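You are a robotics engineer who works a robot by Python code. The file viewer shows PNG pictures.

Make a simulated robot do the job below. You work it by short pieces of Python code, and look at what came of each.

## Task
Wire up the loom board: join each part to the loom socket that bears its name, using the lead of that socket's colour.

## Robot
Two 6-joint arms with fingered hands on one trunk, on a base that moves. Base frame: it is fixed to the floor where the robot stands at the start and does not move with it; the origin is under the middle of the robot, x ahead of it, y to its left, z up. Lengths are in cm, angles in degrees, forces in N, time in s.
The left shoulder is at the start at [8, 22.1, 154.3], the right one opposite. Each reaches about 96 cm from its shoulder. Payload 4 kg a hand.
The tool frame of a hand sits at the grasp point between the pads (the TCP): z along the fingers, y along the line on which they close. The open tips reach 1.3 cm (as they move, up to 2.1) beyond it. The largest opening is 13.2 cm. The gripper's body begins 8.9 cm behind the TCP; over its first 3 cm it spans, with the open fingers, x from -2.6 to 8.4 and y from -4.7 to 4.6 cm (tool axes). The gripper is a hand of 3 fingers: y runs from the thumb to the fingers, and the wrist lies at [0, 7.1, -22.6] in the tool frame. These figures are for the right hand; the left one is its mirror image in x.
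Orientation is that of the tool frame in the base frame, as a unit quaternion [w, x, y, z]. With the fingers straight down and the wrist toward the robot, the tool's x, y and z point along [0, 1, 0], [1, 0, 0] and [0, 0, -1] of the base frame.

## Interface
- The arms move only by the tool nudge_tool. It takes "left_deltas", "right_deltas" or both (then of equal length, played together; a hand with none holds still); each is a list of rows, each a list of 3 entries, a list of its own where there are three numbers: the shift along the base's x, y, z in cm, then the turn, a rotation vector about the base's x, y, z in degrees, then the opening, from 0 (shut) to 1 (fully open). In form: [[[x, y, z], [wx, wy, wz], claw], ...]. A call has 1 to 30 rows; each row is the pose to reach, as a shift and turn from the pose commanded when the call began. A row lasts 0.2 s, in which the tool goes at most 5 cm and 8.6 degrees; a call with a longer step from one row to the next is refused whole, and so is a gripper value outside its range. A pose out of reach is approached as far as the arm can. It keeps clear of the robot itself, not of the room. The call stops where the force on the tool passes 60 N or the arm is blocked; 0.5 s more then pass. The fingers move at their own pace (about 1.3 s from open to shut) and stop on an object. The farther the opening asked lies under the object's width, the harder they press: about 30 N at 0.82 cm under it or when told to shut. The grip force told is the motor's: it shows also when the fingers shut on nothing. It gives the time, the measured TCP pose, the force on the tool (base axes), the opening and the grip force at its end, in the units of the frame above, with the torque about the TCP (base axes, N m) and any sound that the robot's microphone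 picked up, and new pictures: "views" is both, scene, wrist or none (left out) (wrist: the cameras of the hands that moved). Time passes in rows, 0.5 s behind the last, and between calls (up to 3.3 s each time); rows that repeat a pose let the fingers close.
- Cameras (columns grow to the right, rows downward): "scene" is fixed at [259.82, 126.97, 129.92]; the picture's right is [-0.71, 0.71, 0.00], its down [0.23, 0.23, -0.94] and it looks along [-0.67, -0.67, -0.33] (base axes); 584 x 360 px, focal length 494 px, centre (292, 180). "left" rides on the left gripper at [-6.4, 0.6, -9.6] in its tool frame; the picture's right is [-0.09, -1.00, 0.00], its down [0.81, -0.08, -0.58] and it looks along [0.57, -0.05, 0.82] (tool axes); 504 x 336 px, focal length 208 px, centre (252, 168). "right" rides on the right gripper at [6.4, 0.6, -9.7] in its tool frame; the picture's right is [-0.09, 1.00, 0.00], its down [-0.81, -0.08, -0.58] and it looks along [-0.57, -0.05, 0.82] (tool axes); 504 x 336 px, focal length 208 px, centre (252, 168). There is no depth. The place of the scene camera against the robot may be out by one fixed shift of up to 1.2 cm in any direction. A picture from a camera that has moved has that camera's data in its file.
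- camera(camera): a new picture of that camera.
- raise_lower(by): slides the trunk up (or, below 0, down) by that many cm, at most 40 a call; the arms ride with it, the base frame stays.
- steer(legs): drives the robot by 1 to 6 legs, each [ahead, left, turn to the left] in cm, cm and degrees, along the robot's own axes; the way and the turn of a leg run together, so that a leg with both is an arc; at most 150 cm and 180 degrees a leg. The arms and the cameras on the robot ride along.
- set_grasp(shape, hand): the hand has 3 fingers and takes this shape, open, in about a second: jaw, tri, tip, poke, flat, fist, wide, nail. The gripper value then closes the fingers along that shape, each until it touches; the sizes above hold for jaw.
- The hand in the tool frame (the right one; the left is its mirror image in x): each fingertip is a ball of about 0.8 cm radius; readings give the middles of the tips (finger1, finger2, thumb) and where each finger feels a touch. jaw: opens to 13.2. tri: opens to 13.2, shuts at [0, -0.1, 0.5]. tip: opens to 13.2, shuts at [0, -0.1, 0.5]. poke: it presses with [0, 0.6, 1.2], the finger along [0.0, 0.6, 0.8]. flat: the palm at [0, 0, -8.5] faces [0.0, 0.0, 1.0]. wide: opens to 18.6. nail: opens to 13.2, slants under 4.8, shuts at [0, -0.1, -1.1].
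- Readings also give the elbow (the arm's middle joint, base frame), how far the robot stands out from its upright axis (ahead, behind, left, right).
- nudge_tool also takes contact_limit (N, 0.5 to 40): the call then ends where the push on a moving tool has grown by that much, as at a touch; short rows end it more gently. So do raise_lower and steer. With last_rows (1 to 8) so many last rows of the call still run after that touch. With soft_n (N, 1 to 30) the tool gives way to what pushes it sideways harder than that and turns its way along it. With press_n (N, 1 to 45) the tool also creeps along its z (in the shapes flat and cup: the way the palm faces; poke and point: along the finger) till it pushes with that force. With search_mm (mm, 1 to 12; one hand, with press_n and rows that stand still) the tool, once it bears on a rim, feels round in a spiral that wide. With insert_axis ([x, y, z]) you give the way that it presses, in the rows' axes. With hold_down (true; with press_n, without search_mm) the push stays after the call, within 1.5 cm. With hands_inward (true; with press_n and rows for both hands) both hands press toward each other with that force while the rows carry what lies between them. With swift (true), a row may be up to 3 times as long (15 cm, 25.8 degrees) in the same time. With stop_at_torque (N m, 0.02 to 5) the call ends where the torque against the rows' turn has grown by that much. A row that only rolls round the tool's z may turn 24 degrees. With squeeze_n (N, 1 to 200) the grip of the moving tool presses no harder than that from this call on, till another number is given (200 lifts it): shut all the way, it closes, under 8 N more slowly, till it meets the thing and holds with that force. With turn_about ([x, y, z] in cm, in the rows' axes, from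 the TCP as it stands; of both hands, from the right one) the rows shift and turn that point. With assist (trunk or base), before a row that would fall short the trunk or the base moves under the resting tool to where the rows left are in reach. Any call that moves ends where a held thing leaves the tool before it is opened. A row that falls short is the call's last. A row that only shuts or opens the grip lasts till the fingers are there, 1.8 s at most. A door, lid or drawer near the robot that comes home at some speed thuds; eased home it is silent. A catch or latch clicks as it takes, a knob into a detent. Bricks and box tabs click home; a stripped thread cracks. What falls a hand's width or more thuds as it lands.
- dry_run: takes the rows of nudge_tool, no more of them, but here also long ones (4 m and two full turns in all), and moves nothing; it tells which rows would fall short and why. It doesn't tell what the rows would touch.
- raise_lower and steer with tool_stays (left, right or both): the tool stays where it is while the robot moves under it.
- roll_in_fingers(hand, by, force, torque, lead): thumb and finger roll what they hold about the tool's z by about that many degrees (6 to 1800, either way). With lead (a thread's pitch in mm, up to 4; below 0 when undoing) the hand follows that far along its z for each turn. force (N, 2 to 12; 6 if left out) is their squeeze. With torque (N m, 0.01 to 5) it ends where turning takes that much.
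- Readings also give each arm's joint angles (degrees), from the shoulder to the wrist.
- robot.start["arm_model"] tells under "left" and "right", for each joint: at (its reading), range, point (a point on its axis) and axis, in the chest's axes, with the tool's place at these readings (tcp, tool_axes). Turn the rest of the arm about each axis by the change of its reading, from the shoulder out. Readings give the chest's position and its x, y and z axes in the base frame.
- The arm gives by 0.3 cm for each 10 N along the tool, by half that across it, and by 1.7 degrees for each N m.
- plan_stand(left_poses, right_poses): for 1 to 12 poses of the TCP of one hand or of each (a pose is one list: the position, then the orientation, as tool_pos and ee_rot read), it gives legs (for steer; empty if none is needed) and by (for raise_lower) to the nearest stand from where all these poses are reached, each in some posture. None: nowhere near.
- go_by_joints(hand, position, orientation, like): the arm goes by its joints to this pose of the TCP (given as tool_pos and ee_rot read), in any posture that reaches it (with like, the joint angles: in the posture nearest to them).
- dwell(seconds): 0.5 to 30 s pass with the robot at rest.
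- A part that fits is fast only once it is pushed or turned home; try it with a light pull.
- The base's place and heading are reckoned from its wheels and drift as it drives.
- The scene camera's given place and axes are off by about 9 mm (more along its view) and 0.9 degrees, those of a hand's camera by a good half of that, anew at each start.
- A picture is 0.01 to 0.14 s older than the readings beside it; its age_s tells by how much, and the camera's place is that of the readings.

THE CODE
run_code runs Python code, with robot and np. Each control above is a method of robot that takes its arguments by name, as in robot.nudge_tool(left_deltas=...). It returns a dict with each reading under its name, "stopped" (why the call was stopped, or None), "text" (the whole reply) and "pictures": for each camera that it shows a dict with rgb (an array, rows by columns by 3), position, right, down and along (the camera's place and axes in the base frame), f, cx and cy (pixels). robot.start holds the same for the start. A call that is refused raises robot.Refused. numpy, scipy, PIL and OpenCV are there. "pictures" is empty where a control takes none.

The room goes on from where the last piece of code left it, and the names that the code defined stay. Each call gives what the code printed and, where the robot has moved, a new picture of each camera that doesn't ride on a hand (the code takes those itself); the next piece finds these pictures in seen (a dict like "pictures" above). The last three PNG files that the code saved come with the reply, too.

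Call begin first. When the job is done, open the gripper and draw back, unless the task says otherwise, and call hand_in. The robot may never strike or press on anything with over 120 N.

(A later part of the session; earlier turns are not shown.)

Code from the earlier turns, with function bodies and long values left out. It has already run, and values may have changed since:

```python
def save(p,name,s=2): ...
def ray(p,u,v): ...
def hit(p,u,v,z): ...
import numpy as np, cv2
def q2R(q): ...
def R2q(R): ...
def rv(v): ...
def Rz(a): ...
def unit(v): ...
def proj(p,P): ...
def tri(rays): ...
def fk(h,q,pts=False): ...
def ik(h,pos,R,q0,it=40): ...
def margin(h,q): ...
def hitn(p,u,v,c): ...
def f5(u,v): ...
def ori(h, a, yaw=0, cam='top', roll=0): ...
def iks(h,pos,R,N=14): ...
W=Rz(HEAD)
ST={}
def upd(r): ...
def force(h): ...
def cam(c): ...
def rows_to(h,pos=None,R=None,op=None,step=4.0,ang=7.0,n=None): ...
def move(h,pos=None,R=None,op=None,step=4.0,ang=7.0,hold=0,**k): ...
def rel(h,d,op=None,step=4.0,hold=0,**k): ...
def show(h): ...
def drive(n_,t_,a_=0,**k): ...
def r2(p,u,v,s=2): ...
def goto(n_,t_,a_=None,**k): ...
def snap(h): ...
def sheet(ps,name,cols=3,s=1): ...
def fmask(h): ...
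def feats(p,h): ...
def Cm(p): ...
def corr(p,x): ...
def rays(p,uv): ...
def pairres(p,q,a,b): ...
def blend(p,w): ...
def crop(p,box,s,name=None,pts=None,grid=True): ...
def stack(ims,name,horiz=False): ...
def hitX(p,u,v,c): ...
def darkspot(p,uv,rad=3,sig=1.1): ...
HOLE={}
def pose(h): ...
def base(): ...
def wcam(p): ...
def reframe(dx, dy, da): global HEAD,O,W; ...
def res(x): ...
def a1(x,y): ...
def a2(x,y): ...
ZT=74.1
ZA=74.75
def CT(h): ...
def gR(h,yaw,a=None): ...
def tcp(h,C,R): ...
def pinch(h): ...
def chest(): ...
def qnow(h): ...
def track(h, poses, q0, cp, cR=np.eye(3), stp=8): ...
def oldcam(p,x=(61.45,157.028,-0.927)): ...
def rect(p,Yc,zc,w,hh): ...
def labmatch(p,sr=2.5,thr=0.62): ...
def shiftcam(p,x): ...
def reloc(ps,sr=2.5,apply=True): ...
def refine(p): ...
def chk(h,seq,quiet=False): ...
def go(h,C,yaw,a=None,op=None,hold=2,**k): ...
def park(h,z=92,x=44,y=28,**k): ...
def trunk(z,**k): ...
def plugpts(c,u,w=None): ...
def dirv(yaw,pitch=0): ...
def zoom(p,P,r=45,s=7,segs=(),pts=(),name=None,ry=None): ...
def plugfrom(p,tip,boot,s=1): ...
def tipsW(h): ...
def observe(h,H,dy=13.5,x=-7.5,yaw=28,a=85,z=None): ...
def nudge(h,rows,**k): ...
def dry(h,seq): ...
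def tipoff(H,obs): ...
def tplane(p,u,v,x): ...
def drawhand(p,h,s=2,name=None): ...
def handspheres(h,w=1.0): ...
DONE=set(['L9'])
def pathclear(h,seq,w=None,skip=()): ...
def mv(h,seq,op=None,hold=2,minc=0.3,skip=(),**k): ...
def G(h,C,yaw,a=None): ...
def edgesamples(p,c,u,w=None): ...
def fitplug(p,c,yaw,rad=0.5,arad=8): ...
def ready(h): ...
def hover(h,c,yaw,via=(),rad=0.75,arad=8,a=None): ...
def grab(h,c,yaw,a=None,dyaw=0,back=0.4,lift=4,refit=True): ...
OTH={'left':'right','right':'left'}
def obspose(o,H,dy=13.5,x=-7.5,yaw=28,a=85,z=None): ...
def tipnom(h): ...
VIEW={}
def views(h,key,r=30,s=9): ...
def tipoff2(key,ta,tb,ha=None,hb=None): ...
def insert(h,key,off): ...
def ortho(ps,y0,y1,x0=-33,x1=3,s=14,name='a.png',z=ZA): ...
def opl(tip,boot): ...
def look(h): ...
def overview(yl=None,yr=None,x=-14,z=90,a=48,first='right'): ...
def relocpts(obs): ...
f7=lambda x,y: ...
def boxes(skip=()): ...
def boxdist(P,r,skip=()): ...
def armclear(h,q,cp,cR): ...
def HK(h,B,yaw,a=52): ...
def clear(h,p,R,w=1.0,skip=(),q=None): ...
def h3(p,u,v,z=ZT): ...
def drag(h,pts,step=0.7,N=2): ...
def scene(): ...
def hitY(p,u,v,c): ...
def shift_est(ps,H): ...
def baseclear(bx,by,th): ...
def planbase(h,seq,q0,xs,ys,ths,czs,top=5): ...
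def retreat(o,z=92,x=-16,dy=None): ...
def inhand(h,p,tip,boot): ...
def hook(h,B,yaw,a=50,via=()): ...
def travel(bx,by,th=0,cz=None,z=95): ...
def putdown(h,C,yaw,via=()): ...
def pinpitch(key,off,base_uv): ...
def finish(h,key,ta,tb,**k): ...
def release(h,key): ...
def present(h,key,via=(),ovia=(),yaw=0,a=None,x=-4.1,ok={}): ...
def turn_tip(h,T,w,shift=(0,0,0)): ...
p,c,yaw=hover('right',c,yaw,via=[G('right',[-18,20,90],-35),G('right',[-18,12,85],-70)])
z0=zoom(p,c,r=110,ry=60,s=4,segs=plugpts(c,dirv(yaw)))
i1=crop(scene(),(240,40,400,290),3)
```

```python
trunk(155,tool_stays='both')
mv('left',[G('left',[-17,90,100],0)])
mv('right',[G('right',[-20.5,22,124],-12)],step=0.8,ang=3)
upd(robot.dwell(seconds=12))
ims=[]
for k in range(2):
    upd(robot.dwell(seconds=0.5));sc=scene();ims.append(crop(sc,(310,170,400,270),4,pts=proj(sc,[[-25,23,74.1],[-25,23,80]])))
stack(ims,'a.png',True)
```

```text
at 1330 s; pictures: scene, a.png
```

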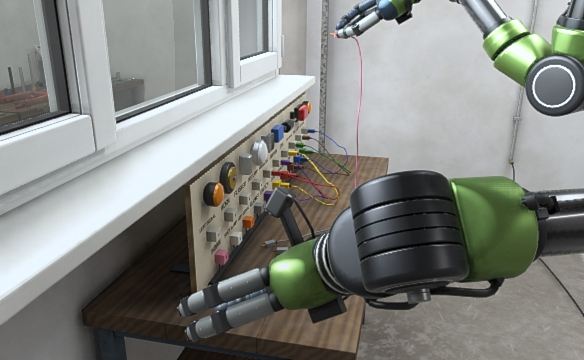

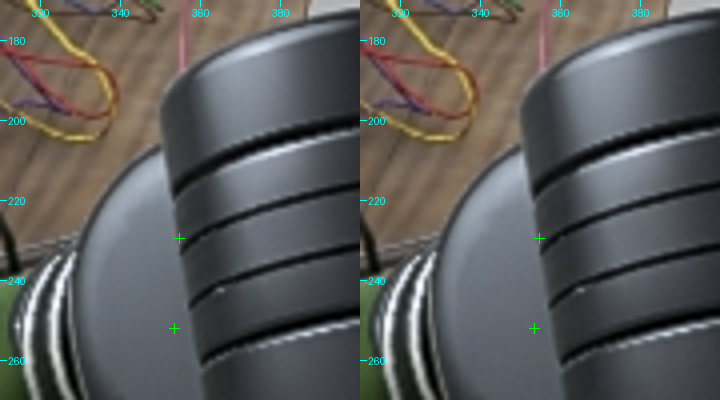

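```python
def views(h,key,r=30,s=9):
    H=HOLE[key];o=OTH[h];a=refine(look(h));b=refine(look(o));T=tipnom(h)
    VIEW['a'],VIEW['b']=a,b
    print('nominal tip-hole',(T-H).round(2),'pred own',proj(a,[H,T,T-[4.4,0,0]]).round(1).tolist(),'other',proj(b,[H,T]).round(1).tolist())
    for nm,p in VIEW.items():
        s_=darkspot(p,proj(p,H),3.5,2.0 if nm=='a' else 1.2);print(nm,'hole',None if s_ is None else (s_[0].round(1),round(s_[1],2)),end=' ')
        p['hole']=proj(p,H) if s_ is None else s_[0]
    print()
    u0=205 if h=='left' else 222
    return stack([crop(a,(u0,105,u0+75,215),6,pts=proj(a,[H,T,T-[4.4,0,0]])),zoom(b,(H+T)/2,r=r,ry=36,s=s,pts=[H,T])],'a.png',True)
def insert(h,key,off,turn=0):
    H=HOLE[key];gap=-off[0];T=H+off
    n=lambda rows,**k: upd(robot.nudge_tool(**{h+'_deltas':rows},**k))
    if abs(turn)>0:
        p_,R_=pose(h);dp=T+rv([0,0,turn])@(p_-T)-p_
        n([[(W@dp*t).tolist(),[0,0,turn*t],0.0] for t in(.33,.66,1,1)])
    p0=pinch(h)
    xs=[0.05,0.1]+list(np.arange(0.25,gap+1.25,0.13))
    r=n([[(W@np.array([dx,-off[1],-off[2]])).tolist(),[0,0,0],0.0] for dx in xs[:30]],contact_limit=7)
    dep=(pinch(h)-p0)[0]-gap;heard=r.get('heard');print('depth',round(dep,2),'F',force(h).round(1),'heard',heard,'stop',bool(r['stopped']))
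    if dep<0.35 and not heard: return False
    if not heard:
        r=n([[(W@np.array([0.08*(i+1),0,0])).tolist(),[0,0,0],0.0] for i in range(11)],contact_limit=14)
        dep=(pinch(h)-p0)[0]-gap;heard=r.get('heard');print('depth',round(dep,2),'F',force(h).round(1),'heard',heard,'stop',bool(r['stopped']))
    return bool(heard)
def finish(h,key,ta,tb,boot=None,**k):
    off=tipoff2(key,ta,tb,**k);turn=0
    if boot is not None:
        a=VIEW['a'];d=proj(a,HOLE[key])-a['hole'];T=HOLE[key]+off;o,v=ray(a,*(np.array(boot)+d))
        bq=v@(o-T);s_=-bq+np.sqrt(max(bq*bq-((o-T)@(o-T)-4.4**2),0));B=o+v*s_
        s2=-bq-np.sqrt(max(bq*bq-((o-T)@(o-T)-4.4**2),0));B2=o+v*s2
        if abs(B2[2]-T[2])<abs(B[2]-T[2]):B=B2
        Bh=hit(a,*(np.array(boot)+d),T[2]);u=T-Bh;yw=np.degrees(np.arctan2(u[1],u[0]));print('yaw',round(yw,1),'len',round(np.linalg.norm(u),2))
        if abs(yw)>2.5: turn=-yw*0.85
    if insert(h,key,off,turn): release(h,key).save('b.png');return True
    rel(h,[-0.8,0,0],step=0.3,hold=3);views(h,key);return False
mv('right',[G('right',[-20.5,22,117.2],-12),G('right',[-20,32,111],-5),G('right',[-17,41,103],0)],step=1.0)
trunk(135,tool_stays='both')
mv('right',[G('right',[-14,47,93],0),G('right',[-11,43,85],0)],step=1.2)
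present('right','L0')
```

```text
shift 6 [-0.29  0.12]
grip 15.1
nominal tip-hole [-1.2  -0.22  0.  ] pred own [[261.1, 124.1], [261.6, 139.8], [250.2, 205.0]] other [[322.2, 124.3], [331.1, 129.0]]
a hole (array([263.1, 122.6]), np.float64(0.66)) b hole (array([322.9, 124.1]), np.float64(0.34))
at 1351 s; pictures: scene, a.png
```

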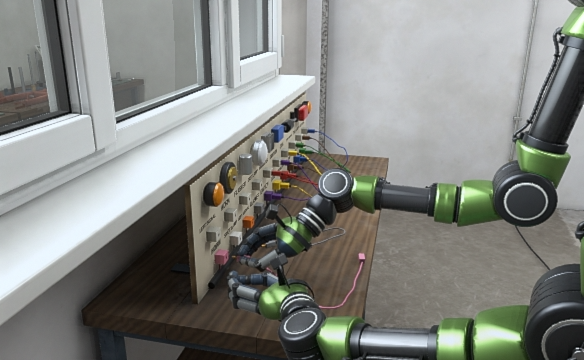

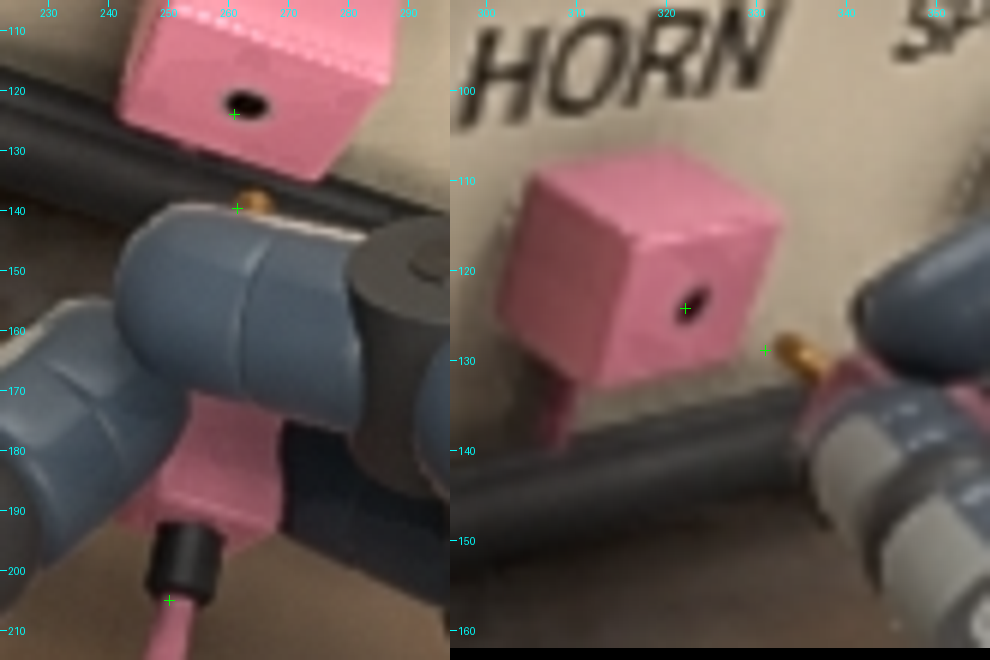

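```python
if finish('right','L0',(264.3,138.4),(333,128.2),boot=(251.5,205)):
    ps=overview(62,28,x=-17,z=93,a=45,first='left')
    ortho(ps,0,62,s=15)
```

```text
tip-hole [-1.31 -0.23  0.15] [0.01, 0.01]
yaw -0.9 len 4.42
depth 0.61 F [-2.5 -1.1  1. ] heard None stop True
depth 0.76 F [-4.8 -2.4  1.8] heard None stop True
nominal tip-hole [ 0.5   0.29 -0.14] pred own [[264.2, 146.4], [260.4, 139.7], [248.8, 204.8]] other [[321.9, 124.5], [316.7, 123.9]]
a hole None b hole (array([321.9, 125.4]), np.float64(0.15))
at 1360 s; pictures: scene, a.png
```

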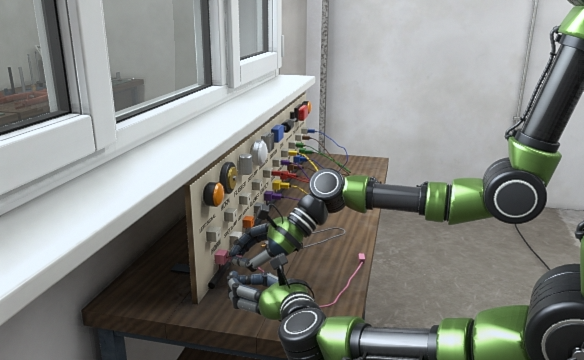

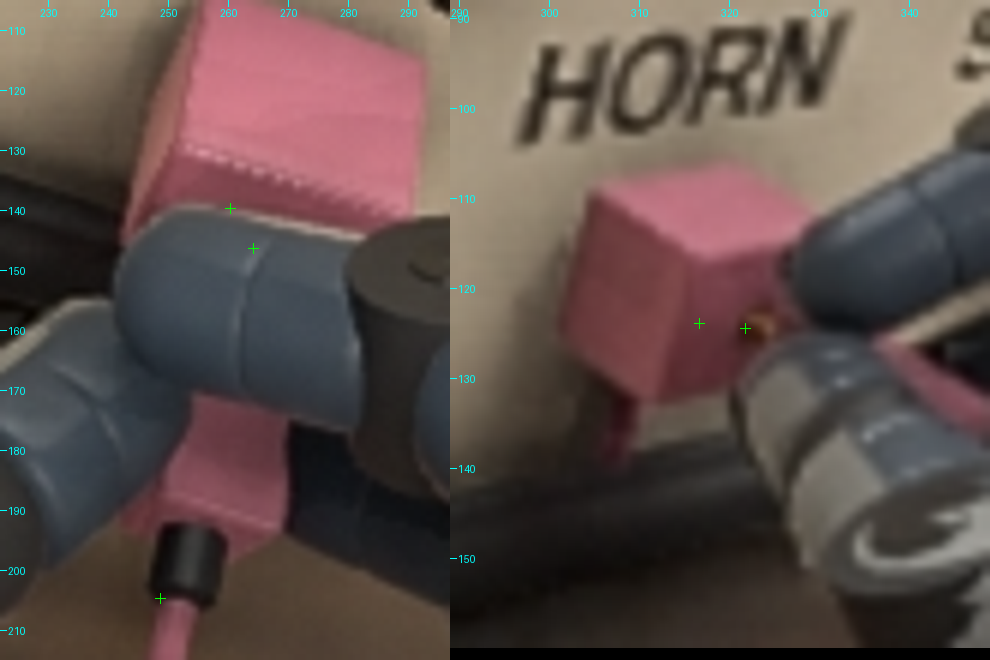

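```python
print(force('right'),pinch('right')-HOLE['L0'])
rel('right',[0.15,-0.17,0.08],hold=4);print(force('right'),pinch('right')-HOLE['L0'])
x0=pinch('right')[0]
r=rel('right',[1.15,0,0],step=0.08,contact_limit=17);print(round(pinch('right')[0]-x0,2),force('right').round(1),r.get('heard'),r.get('right_touch'))
if r.get('heard'): release('right','L0').save('b.png')
else: views('right','L0')
```

```text
[ 2.296 -1.067 -1.2  ] [-2.295  0.284  0.092]
[ 2.909 -0.516 -1.   ] [-2.335  0.154  0.172]
0.53 [-12.5   0.1   2.6] None [None, [-0.94, 0.71, 0.4], [-0.29, -0.4, 0.35]]
nominal tip-hole [ 0.99 -0.01 -0.19] pred own [[260.1, 152.8], [261.6, 141.2], [249.8, 206.8]] other [[321.3, 125.0], [315.2, 122.6]]
a hole None b hole None
at 1364 s; pictures: scene, a.png
```

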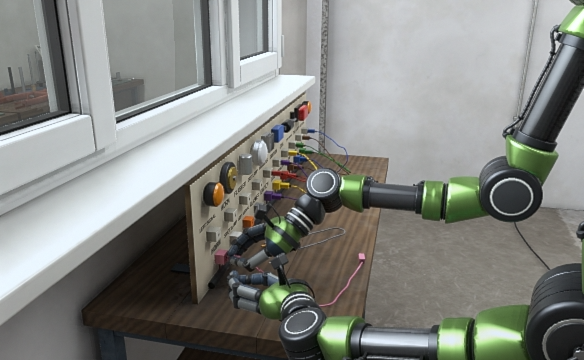

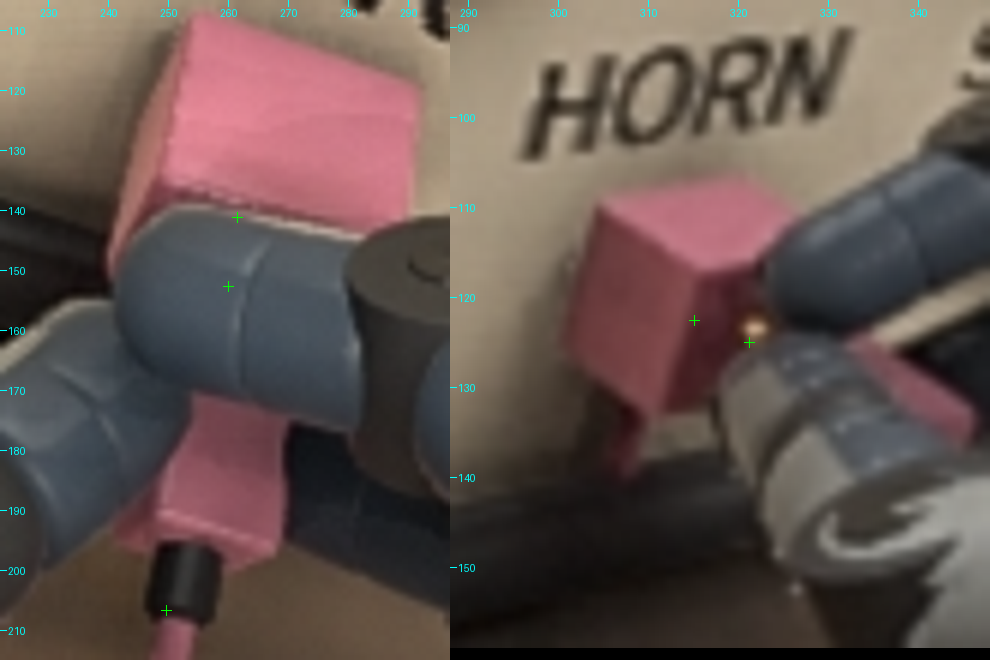

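```python
H=HOLE['L0']
rel('right',[-0.55,0,0],step=0.15,hold=4,squeeze_n=25);print(force('right'),pinch('right')-H,ST['right_gripper_force'])
def pivot(h,H,w):
    p_,R_=pose(h);w=np.array(w,float);dp=H+rv(w)@(p_-H)-p_
    nudge(h,[[(W@dp*t).tolist(),(W@w*t).tolist(),0.0] for t in(.33,.66,1,1,1,1)]);print('pivot F',force(h).round(1),(pinch(h)-H).round(2))
pivot('right',H,[0,4,0])
x0=pinch('right')[0]
r=rel('right',[1.05,0,0],step=0.08,contact_limit=19,hold=2);print(round(pinch('right')[0]-x0,2),force('right').round(1),r.get('heard'),r.get('right_touch'))
if r.get('heard'): release('right','L0').save('b.png')
else: views('right','L0')
```

```text
! heard: snap
[ 2.605 -0.431  0.6  ] [-1.689 -0.017  0.052] 25.1
pivot F [ 2.2  0.3 -0.6] [-1.67  0.11  0.34]
0.32 [-15.8   1.8   0.8] None [None, [-0.97, 0.76, 0.41], [-0.19, -0.43, 0.32]]
nominal tip-hole [ 1.42  0.11 -0.37] pred own [[260.0, 159.2], [260.4, 141.2], [247.0, 207.9]] other [[321.3, 125.0], [311.7, 122.4]]
a hole None b hole None
at 1370 s; pictures: scene, a.png
```

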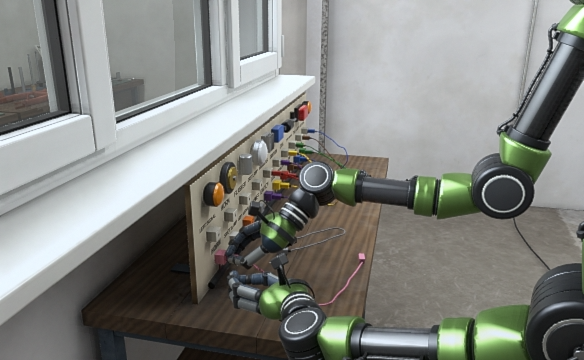

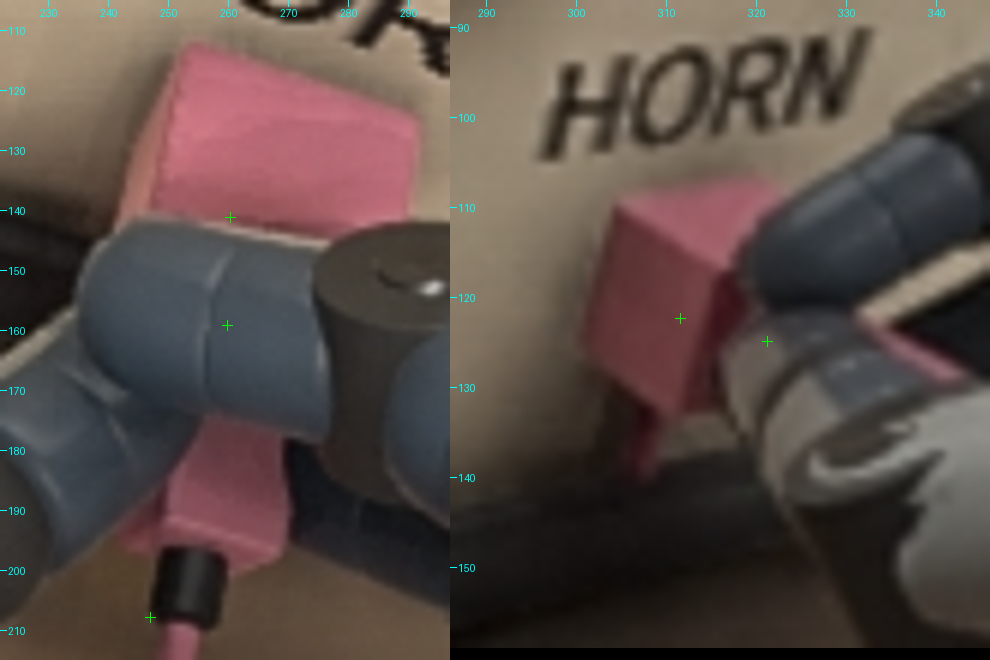

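```python
rel('right',[-0.45,0,0],step=0.15,hold=2,squeeze_n=15)
release('right','L0')
a=refine(look('right'));b=refine(look('left'));sg=plugpts(H+[-1.3,0,0],dirv(0))
stack([zoom(a,H+[-1.3,0,0],r=40,s=6,segs=sg),zoom(b,H+[-1.3,0,0],r=24,s=10,segs=sg)],'b.png',True)
ps=overview(62,28,x=-17,z=93,a=45,first='left')
ortho(ps,0,62,s=15)
```

```text
pull [ 1.5 -2.4 -0.2] moved -0.11
at 1386 s; pictures: scene, b.png, a.png
```

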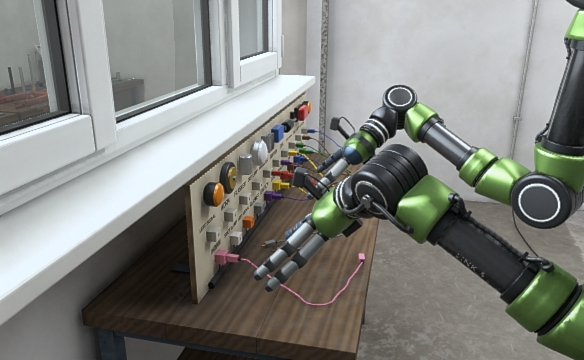

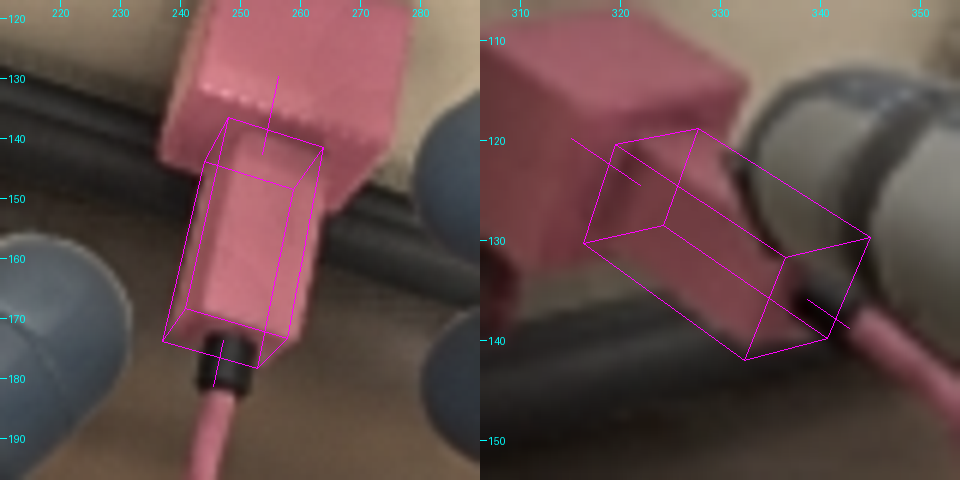

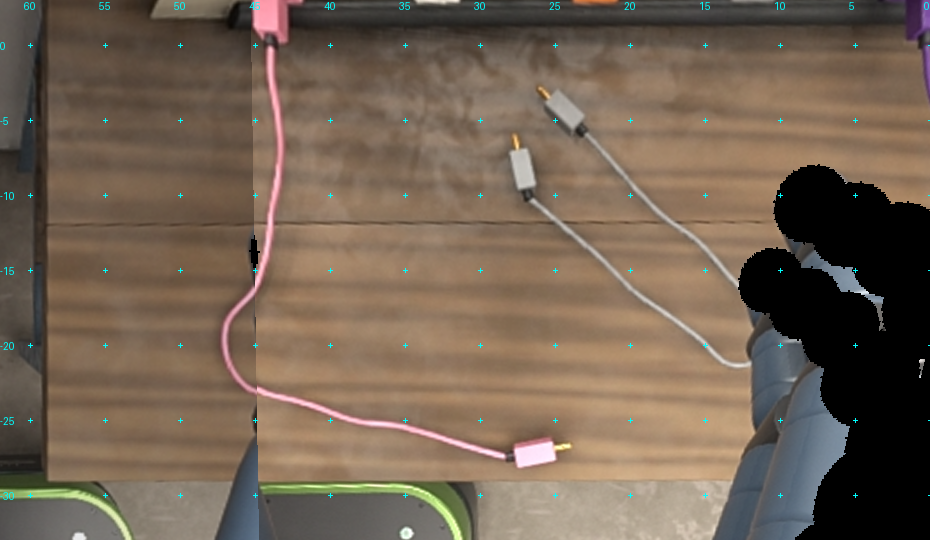

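```python
c,yaw=opl((515,135),(529,199))
mv('left',[G('left',[-17,80,96],0)],op=0.3)
mv('right',[G('right',[-15,28,90],0)],op=0.3)
goto(-72,42,0,tool_stays='right');trunk(132,tool_stays='both')
reloc([look('right')])
p,c,yaw=hover('right',c,yaw)
grab('right',c,yaw,back=0.4).save('b.png')
mv('right',[G('right',[-13,24,88],0)],step=2,ang=5)
trunk(154)
mv('left',[G('left',[-17,70,98],0)])
mv('right',[G('right',[-14,19,116],0),G('right',[-15,17,125],0)],step=1.0)
goto(-73,26,0,tool_stays='right')
mv('right',[G('right',[-19.5,-4,125],-5)],step=0.8)
upd(robot.dwell(seconds=15))
sc=scene();crop(sc,(310,150,410,250),4,'a.png',pts=proj(sc,[[-24,-4,74.1],[-24,-4,81]]))
```

```text
plug [-8.43 27.14 74.75] 12.3 len 4.37
reloc 7 [ 0.2   0.29 -0.03] res 0.15; reloc 7 [-0. -0. -0.] res 0.13; 
fit [-8.88 27.04] 12.1 moved [-0.45 -0.09] -0.2 score 2.33
fit [-8.88 27.07] 11.6 moved [-0.01  0.03] -0.6 score 2.07
STOPPED: stopped in row 3 (right hand): the held thing left the tool; the commanded pose is now the measured one
touch z 75.12 75.05 w 0.26 g 15.7 [None, [-0.92, 0.86, 0.52], [-0.29, -0.27, 0.42]] [[1.23, -0.02, 0.21], [-1.15, 1.32, 0.6], [-0.03, -0.85, 0.26]]
at 1446 s; pictures: scene, b.png, a.png
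```

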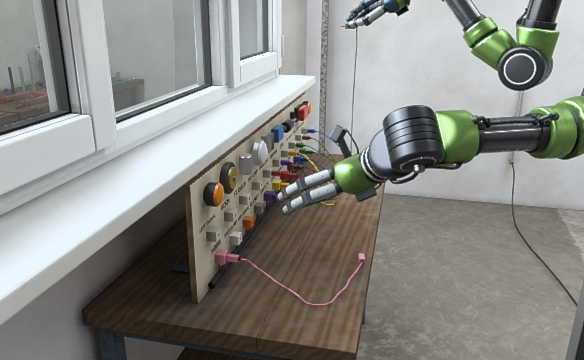

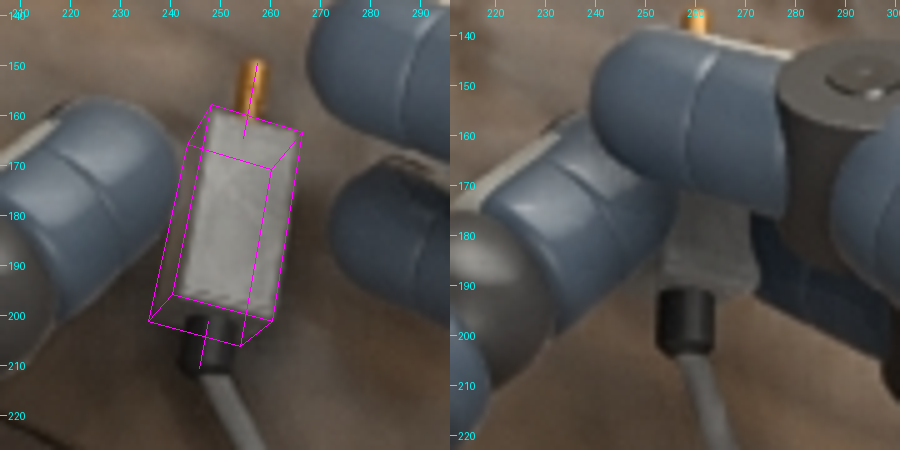

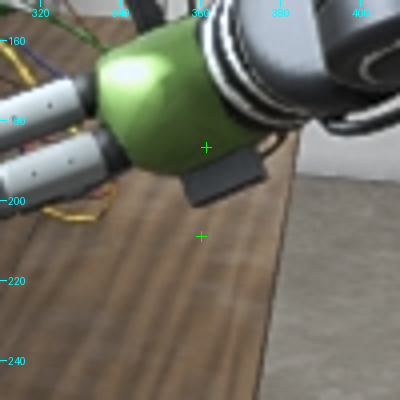

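```python
mv('right',[G('right',[-19.5,-4,117.2],-5),G('right',[-19,6,111],0),G('right',[-16,14,103],0)],step=1.0)
trunk(135,tool_stays='both')
mv('right',[G('right',[-14,19,93],0),G('right',[-11,15.5,85],0)],step=1.2)
present('right','L3')
```

```text
shift 10 [-0.2   0.22]
grip 15.1
nominal tip-hole [-1.42 -0.19  0.35] pred own [[259.8, 120.4], [261.1, 135.4], [249.5, 200.9]] other [[320.6, 124.0], [331.7, 126.8]]
a hole (array([260.4, 121.1]), np.float64(0.59)) b hole (array([321.1, 123.9]), np.float64(0.32))
at 1467 s; pictures: scene, a.png
```

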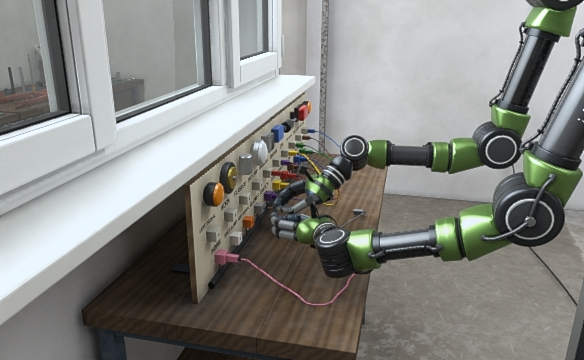

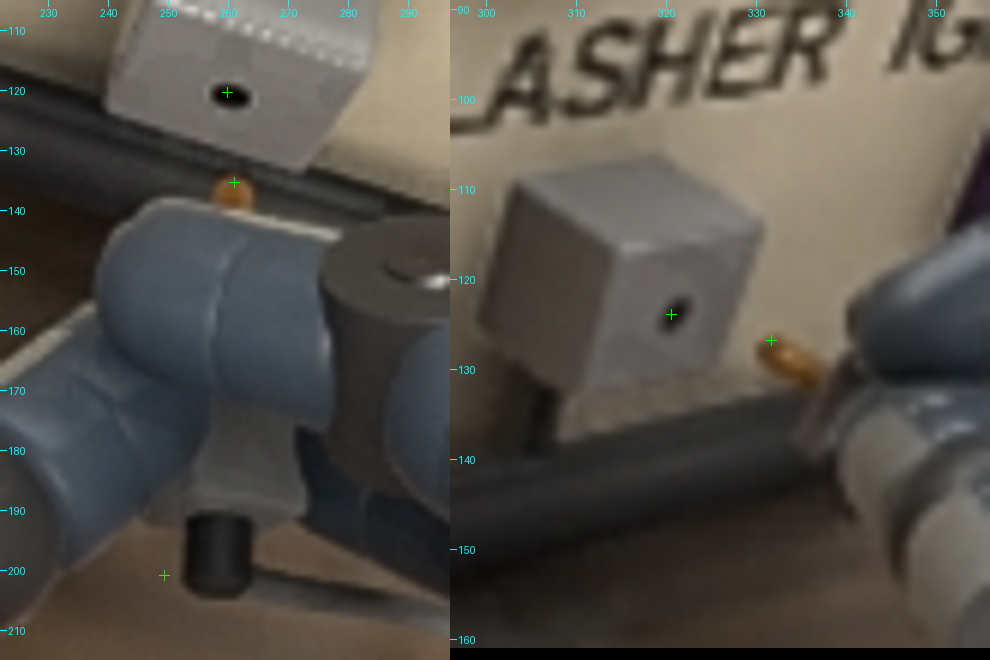

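```python
off=tipoff2('L3',(260.8,136.2),(330.9,127.8));T=HOLE['L3']+off
turn_tip('right',T,[0,0,-6.5],[0.3,-off[1],-off[2]])
views('right','L3')
```

```text
tip-hole [-1.32 -0.18  0.17] [0.0, 0.0]
nominal tip-hole [-1.12  0.04 -0.04] pred own [[262.4, 122.8], [261.1, 137.2], [257.9, 204.4]] other [[320.7, 123.9], [327.2, 128.9]]
a hole (array([262.9, 123.4]), np.float64(0.48)) b hole (array([321.1, 123.9]), np.float64(0.33))
at 1468 s; pictures: scene, a.png
```

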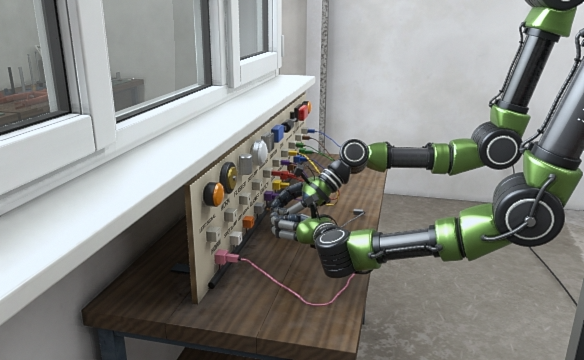

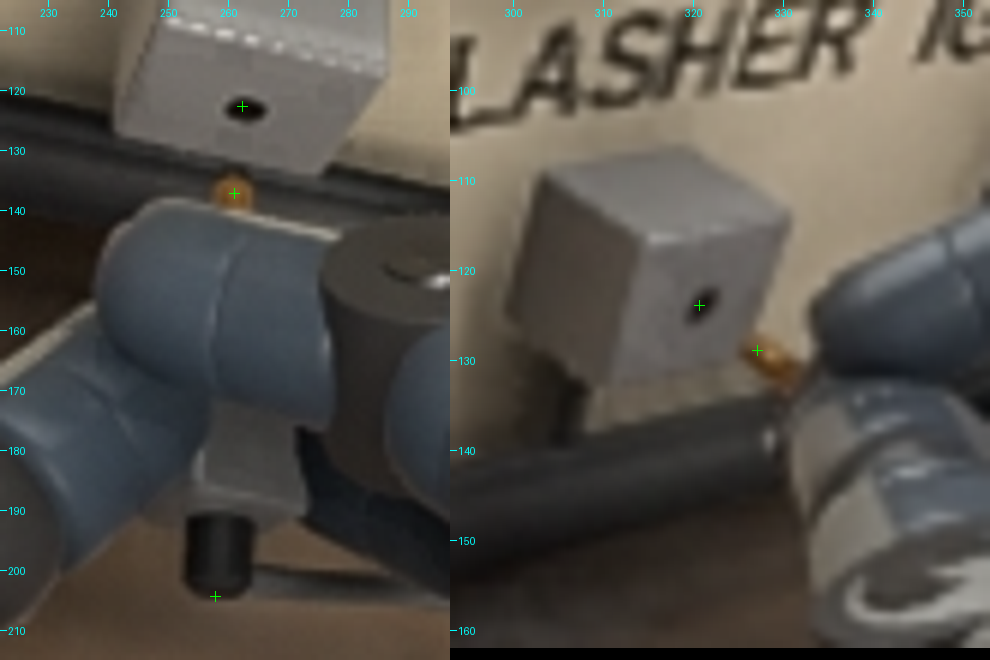

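```python
def insert(h,key,off,turn=0):
    H=HOLE[key];gap=-off[0];T=H+off
    n=lambda rows,**k: upd(robot.nudge_tool(**{h+'_deltas':rows},**k))
    if abs(turn)>0:
        p_,R_=pose(h);dp=T+rv([0,0,turn])@(p_-T)-p_
        n([[(W@dp*t).tolist(),[0,0,turn*t],0.0] for t in(.33,.66,1,1)])
    p0=pinch(h)
    xs=[0.05,0.1]+list(np.arange(0.25,gap+1.25,0.13))
    r=n([[(W@np.array([dx,-off[1],-off[2]])).tolist(),[0,0,0],0.0] for dx in xs[:30]],contact_limit=7)
    dep=(pinch(h)-p0)[0]-gap;heard=r.get('heard');print('depth',round(dep,2),'F',force(h).round(1),'heard',heard,'stop',bool(r['stopped']))
    if dep<0.35 and not heard: return False
    if not heard:
        r=n([[(W@np.array([0.08*(i+1),0,0])).tolist(),[0,0,0],0.0] for i in range(11)],contact_limit=15,squeeze_n=22)
        dep=(pinch(h)-p0)[0]-gap;heard=r.get('heard');print('depth',round(dep,2),'F',force(h).round(1),'heard',heard,'stop',bool(r['stopped']))
    return bool(heard)
if finish('right','L3',(260.8,136.2),(326.6,128.9),boot=(258.3,204)):
    ps=overview(40,2,x=-17,z=94,a=45,first='left')
    ortho(ps,-18,52,s=14)
```

```text
tip-hole [-1.    0.07 -0.08] [0.02, 0.02]
yaw 0.5 len 4.45
depth 0.75 F [-2.7  0.1 -0.3] heard None stop True
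depth 1.31 F [-10.8  -0.2   2. ] heard snap stop False
pull [ 3.3 -2.  -0.5] moved -0.18
at 1489 s; pictures: scene, b.png, a.png
```

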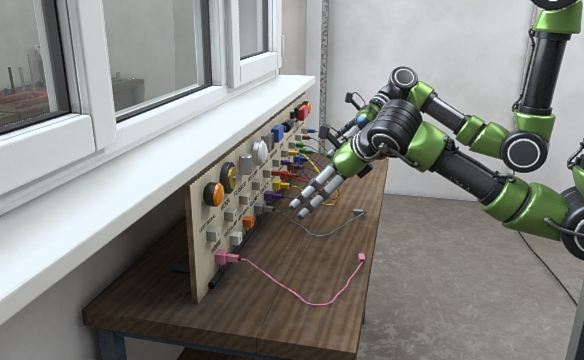

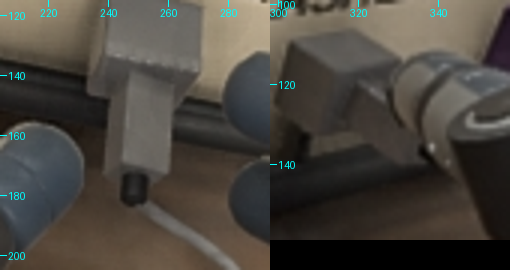

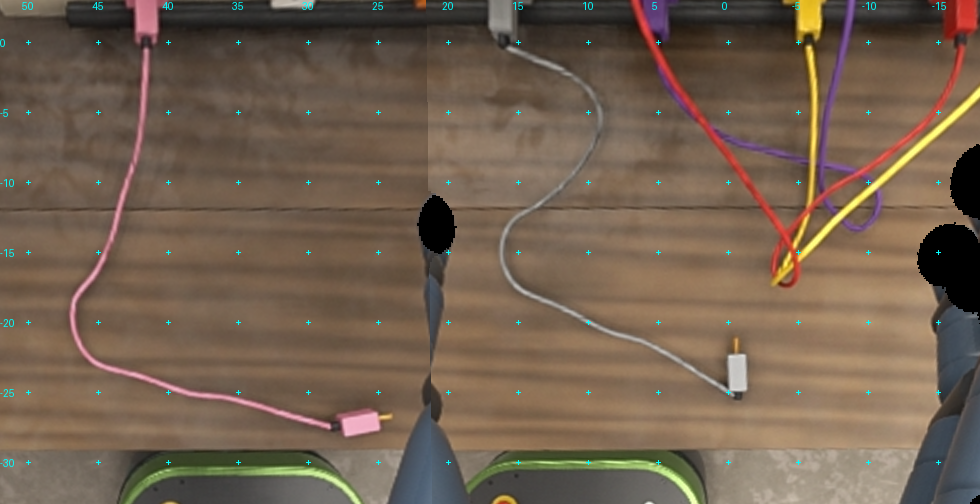

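```python
b=base()
mv('left',[(np.array([b[0]+56,b[1]+24,94.]),ori('left',80,0))],op=0.3)
mv('right',[(np.array([b[0]+56,b[1]-24,94.]),ori('right',80,0))],op=0.3)
goto(-84,-50,0)
reloc([look('left')],sr=3.5)
goto(-84,-128,0);goto(-84,-128,75)
trunk(112)
print(base());show('left');show('right')
b=base()
mv('right',[(np.array([-44,-76,88.]),ori('right',88,75))],op=0.3)
mv('left',[(np.array([-92,-64,88.]),ori('left',85,80))],op=0.3)
goto(-48,-128,75)
print(base());show('right')
p=look('right');save(p,'a.png',3)
```

```text
reloc 10 [0.03 1.21 0.06] res 0.17; reloc 10 [0.   0.   0.01] res 0.15; 
[ -83.806 -128.189   76.644]
left p [-94.6  -67.94  70.88] z [ 0.23  0.96 -0.17] y [-0.97  0.23 -0.  ] F [ 0.8  1.2 -0.5] w 3.84 g 0.0 q [19.3, -16.3, 112.4, 77.8, -61.2, 17.5]
right p [-47.86 -79.65  70.98] z [ 0.23  0.96 -0.17] y [ 0.97 -0.24  0.  ] F [-0.3 -1.   0.4] w 3.98 g 0.1 q [19.4, -17.3, 113.5, 77.6, -60.9, 17.8]
[ -48.728 -128.025   74.544]
right p [ -6.91 -77.41  87.81] z [ 0.3   0.95 -0.04] y [ 0.96 -0.3   0.  ] F [-0.3 -0.8 -0.6] w 3.98 g 0.1 q [21.1, -5.6, 126.6, 71.6, -65.0, 36.7]
at 1515 s; pictures: scene, a.png
```

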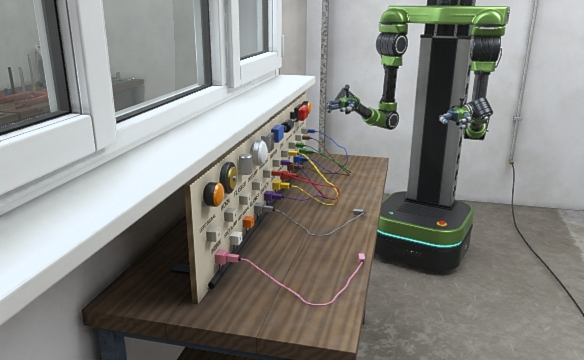

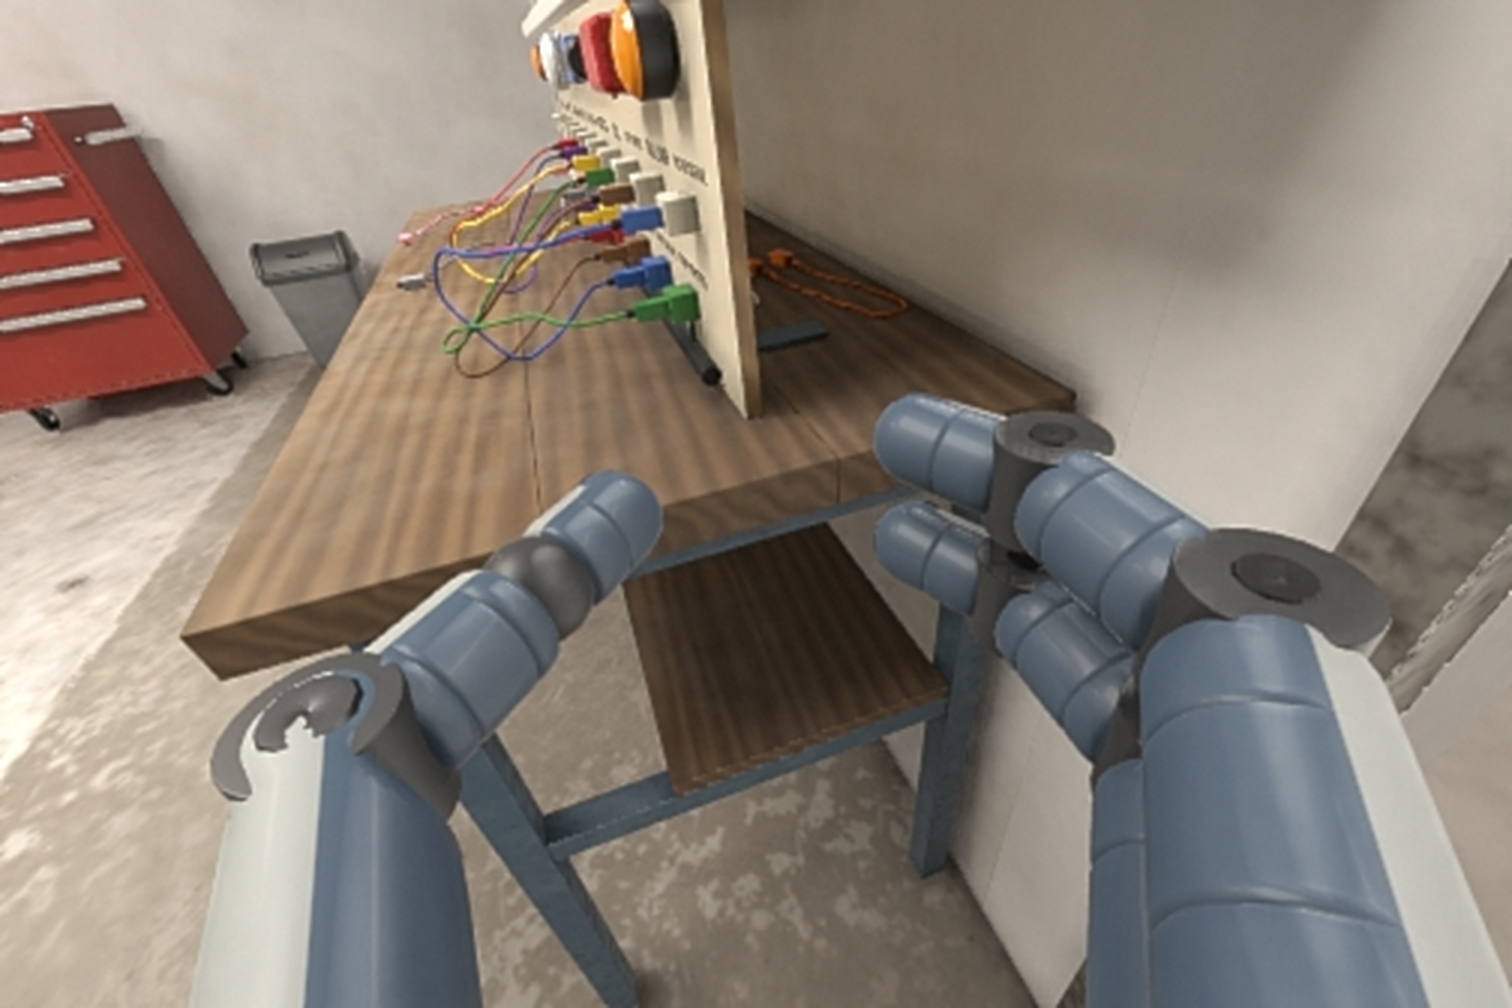

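```python
t3=lambda u,v:(u/3,v/3)
x=relocpts([(p,(2.2,-52.1,74.1),t3(749,418)),(p,(-3.2,-41.4,79.2),t3(626,316)),(p,(-3.2,-45,86.2),t3(612,224)),(p,(-23.6,-0.6,74.75),t3(412,282)),(p,(-27.2,26.4,74.75),t3(405,238))])
p=shiftcam(p,x);print(base())
print([h3(p,*uv) for uv in [(182,637),(1075,390),(538,512),(837,458),(762,415),(829,336),(750,212)]])
print('orange',h3(p,780,257,ZA),h3(p,905,303,74.3),h3(p,880,317,74.3))
print('jamb',hit(p,1045/3,1005/3,0),hitX(p,1510/3,265/3,23.3),hitX(p,1350/3,535/3,23.3),hitX(p,1085/3,962/3,23.3))
mv('right',[(np.array([6,-74,84.]),ori('right',88,82))],step=2.5)
p=look('right');save(p,'a.png',3)
```

```text
relocpts [-4.    3.14  1.98] [-0.8  0.2  0.2 -0.5  0.5  0.2  0.4  0.3 -0.2  1.2]
[ -49.229 -129.545   72.565]
[array([-29.44, -59.4 ,  74.1 ]), array([ 23.29, -59.19,  74.1 ]), array([-12.23, -56.76,  74.1 ]), array([  5.51, -59.48,  74.1 ]), array([  3.32, -52.14,  74.1 ]), array([ 13.22, -41.76,  74.1 ]), array([23.7 ,  9.08, 74.1 ])]
orange [ 17.72 -18.88  74.75] [ 22.28 -38.8   74.3 ] [ 18.69 -40.67  74.3 ]
jamb [ 24.542 -74.645   0.   ] [ 23.3   -76.283  86.306] [ 23.3   -76.435  74.276] [ 23.3   -76.293  20.372]
at 1517 s; pictures: scene, a.png
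```

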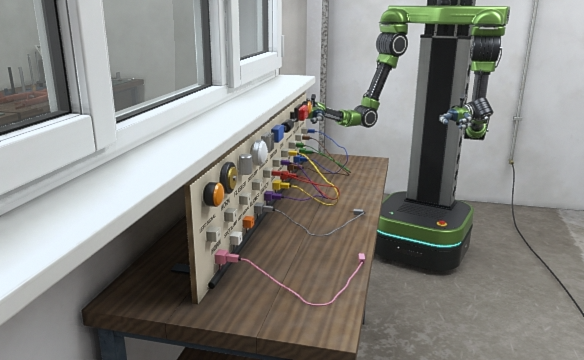

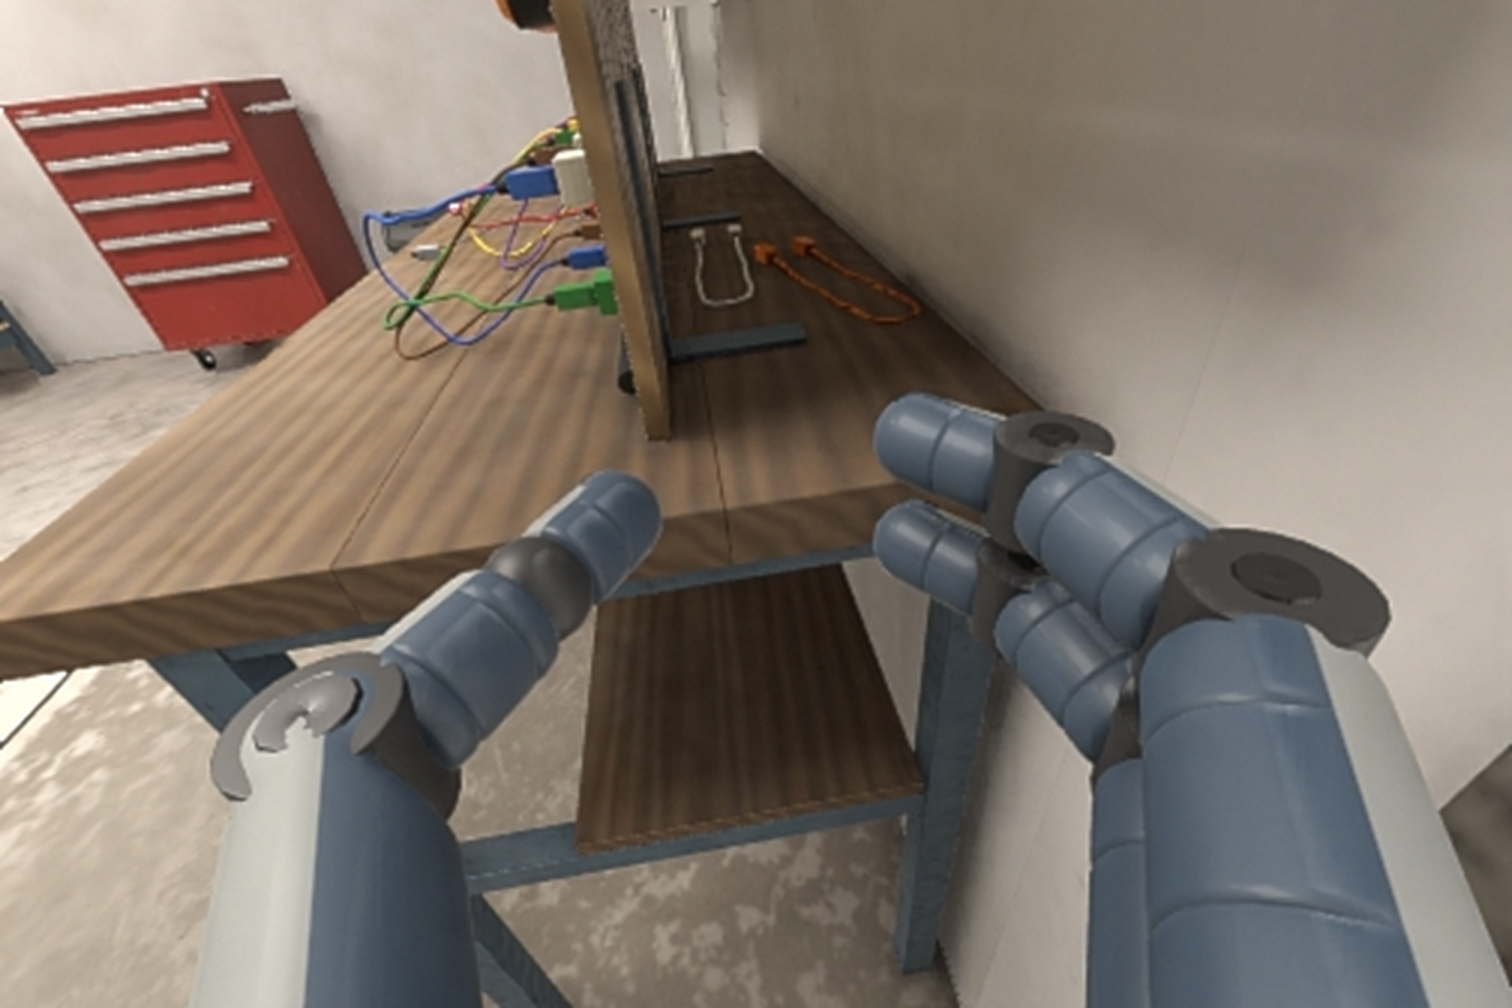

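```python
print('ref',[h3(p,*uv) for uv in [(648,440),(668,438),(724,510),(333,569),(807,343)]])
print('white',[h3(p,*uv,74.3) for uv in [(699,280),(705,300),(722,304),(745,298),(749,280)]],h3(p,698,237,ZA),h3(p,735,233,ZA))
print('orange',[h3(p,*uv,74.3) for uv in [(820,291),(855,313),(885,322),(912,315),(912,300),(870,282)]],h3(p,764,254,ZA),h3(p,803,246,ZA))
_b=boxes
def boxes(skip=()):
    B=[('table',(-29.5,-59.5,70),(23.3,59.3,ZT)),('board',(2.2,-52.2,74),(3.4,52.2,99.1)),('bracket',(3.3,-42,74),(3.9,42,88)),('parts',(-2.3,-49,91.5),(2.2,49,98)),('sill',(2.3,-67,100.2),(23,118,103.5)),('wall',(23.3,-80,0),(40,240,250)),('window',(15,-62,103),(40,116,250)),('door',(11,129,0),(40,240,250)),('loom',(0.8,-48,74.5),(2.2,48,76.3)),
       ('foot',(3.3,39.2,74),(13.2,41.9,74.75)),('foot',(3.3,-41.9,74),(13.2,-39.2,74.75)),('jamb',(19,-84,0),(32,-75,250))]
    for k,P in HOLE.items():
        B.append((k,P+[0,-1.2,-1.2],P+[2.2,1.2,1.2]))
        if k in DONE: B.append(('plug'+k,P+[-3.3,-.7,-.7],P+[0,.7,.7]))
    return [b for b in B if b[0] not in skip]
h='right'
poses=[HK(h,[19.5,-37,75],60,57),HK(h,[19,-47,75],60,57),HK(h,[16.5,-58,75],60,57),G(h,[14,-45,75],72),HK(h,[10,-29,75],84,58),HK(h,[15.5,-36,75],72,58),G(h,[9,-61,78.5],65,64)]
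for p_,R_ in poses: print(clear(h,p_,R_,0.3,('table','foot')))
o=planbase(h,poses,[20,0,0,110,50,-70,50.],[-40,-34,-28,-22],[-112,-106,-100,-94],[75],[106,112,118,124],6)
```

```text
ref [array([  2.16, -52.28,  74.1 ]), array([  3.26, -52.39,  74.1 ]), array([  5.59, -59.75,  74.1 ]), array([-11.73, -59.53,  74.1 ]), array([ 13.19, -42.09,  74.1 ])]
white [array([  6.94, -24.82,  74.3 ]), array([  7.03, -30.62,  74.3 ]), array([  8.3, -32.2,  74.3]), array([ 10.27, -31.49,  74.3 ]), array([ 11.25, -26.81,  74.3 ])] [  7.9  -10.69  74.75] [ 11.9  -11.05  74.75]
orange [array([ 16.37, -32.3 ,  74.3 ]), array([ 17.64, -38.26,  74.3 ]), array([ 19.12, -40.8 ,  74.3 ]), array([ 21.3 , -40.21,  74.3 ]), array([ 22.36, -37.22,  74.3 ]), array([ 20.72, -31.76,  74.3 ])] [ 13.56 -20.82  74.75] [ 17.57 -19.82  74.75]
(1.4, 'wall', 22)
(1.9, 'wall', 22)
(1.0, 'jamb', 31)
(3.0, 'board', 27)
(-0.3, 'bracket', 27)
(2.6, 'wall', 31)
(7.3, 'jamb', 31)
((-40, -106, 75, 106), 14, 55, (0.7, 'jamb', 8), array([  30.,    5.,  132.,   49., -101.,   51.]))
((-40, -100, 75, 106), 8, 74, (0.7, 'jamb', 8), array([  38.,   -0.,  139.,   55., -106.,   48.]))
((-34, -112, 75, 106), 17, 40, (0.7, 'jamb', 8), array([ 15.,   7., 130.,  40., -94.,  58.]))
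((-34, -106, 75, 106), 8, 65, (0.7, 'jamb', 8), array([ 21.,  -0., 139.,  44., -98.,  56.]))
((-28, -112, 75, 106), 12, 50, (0.7, 'jamb', 8), array([  6.,   3., 135.,  33., -91.,  63.]))
((-22, -112, 75, 106), 10, 57, (0.7, 'jamb', 8), array([ -5.,   1., 137.,  25., -88.,  70.]))
at 1517 s; pictures: none, as the robot has not moved
```

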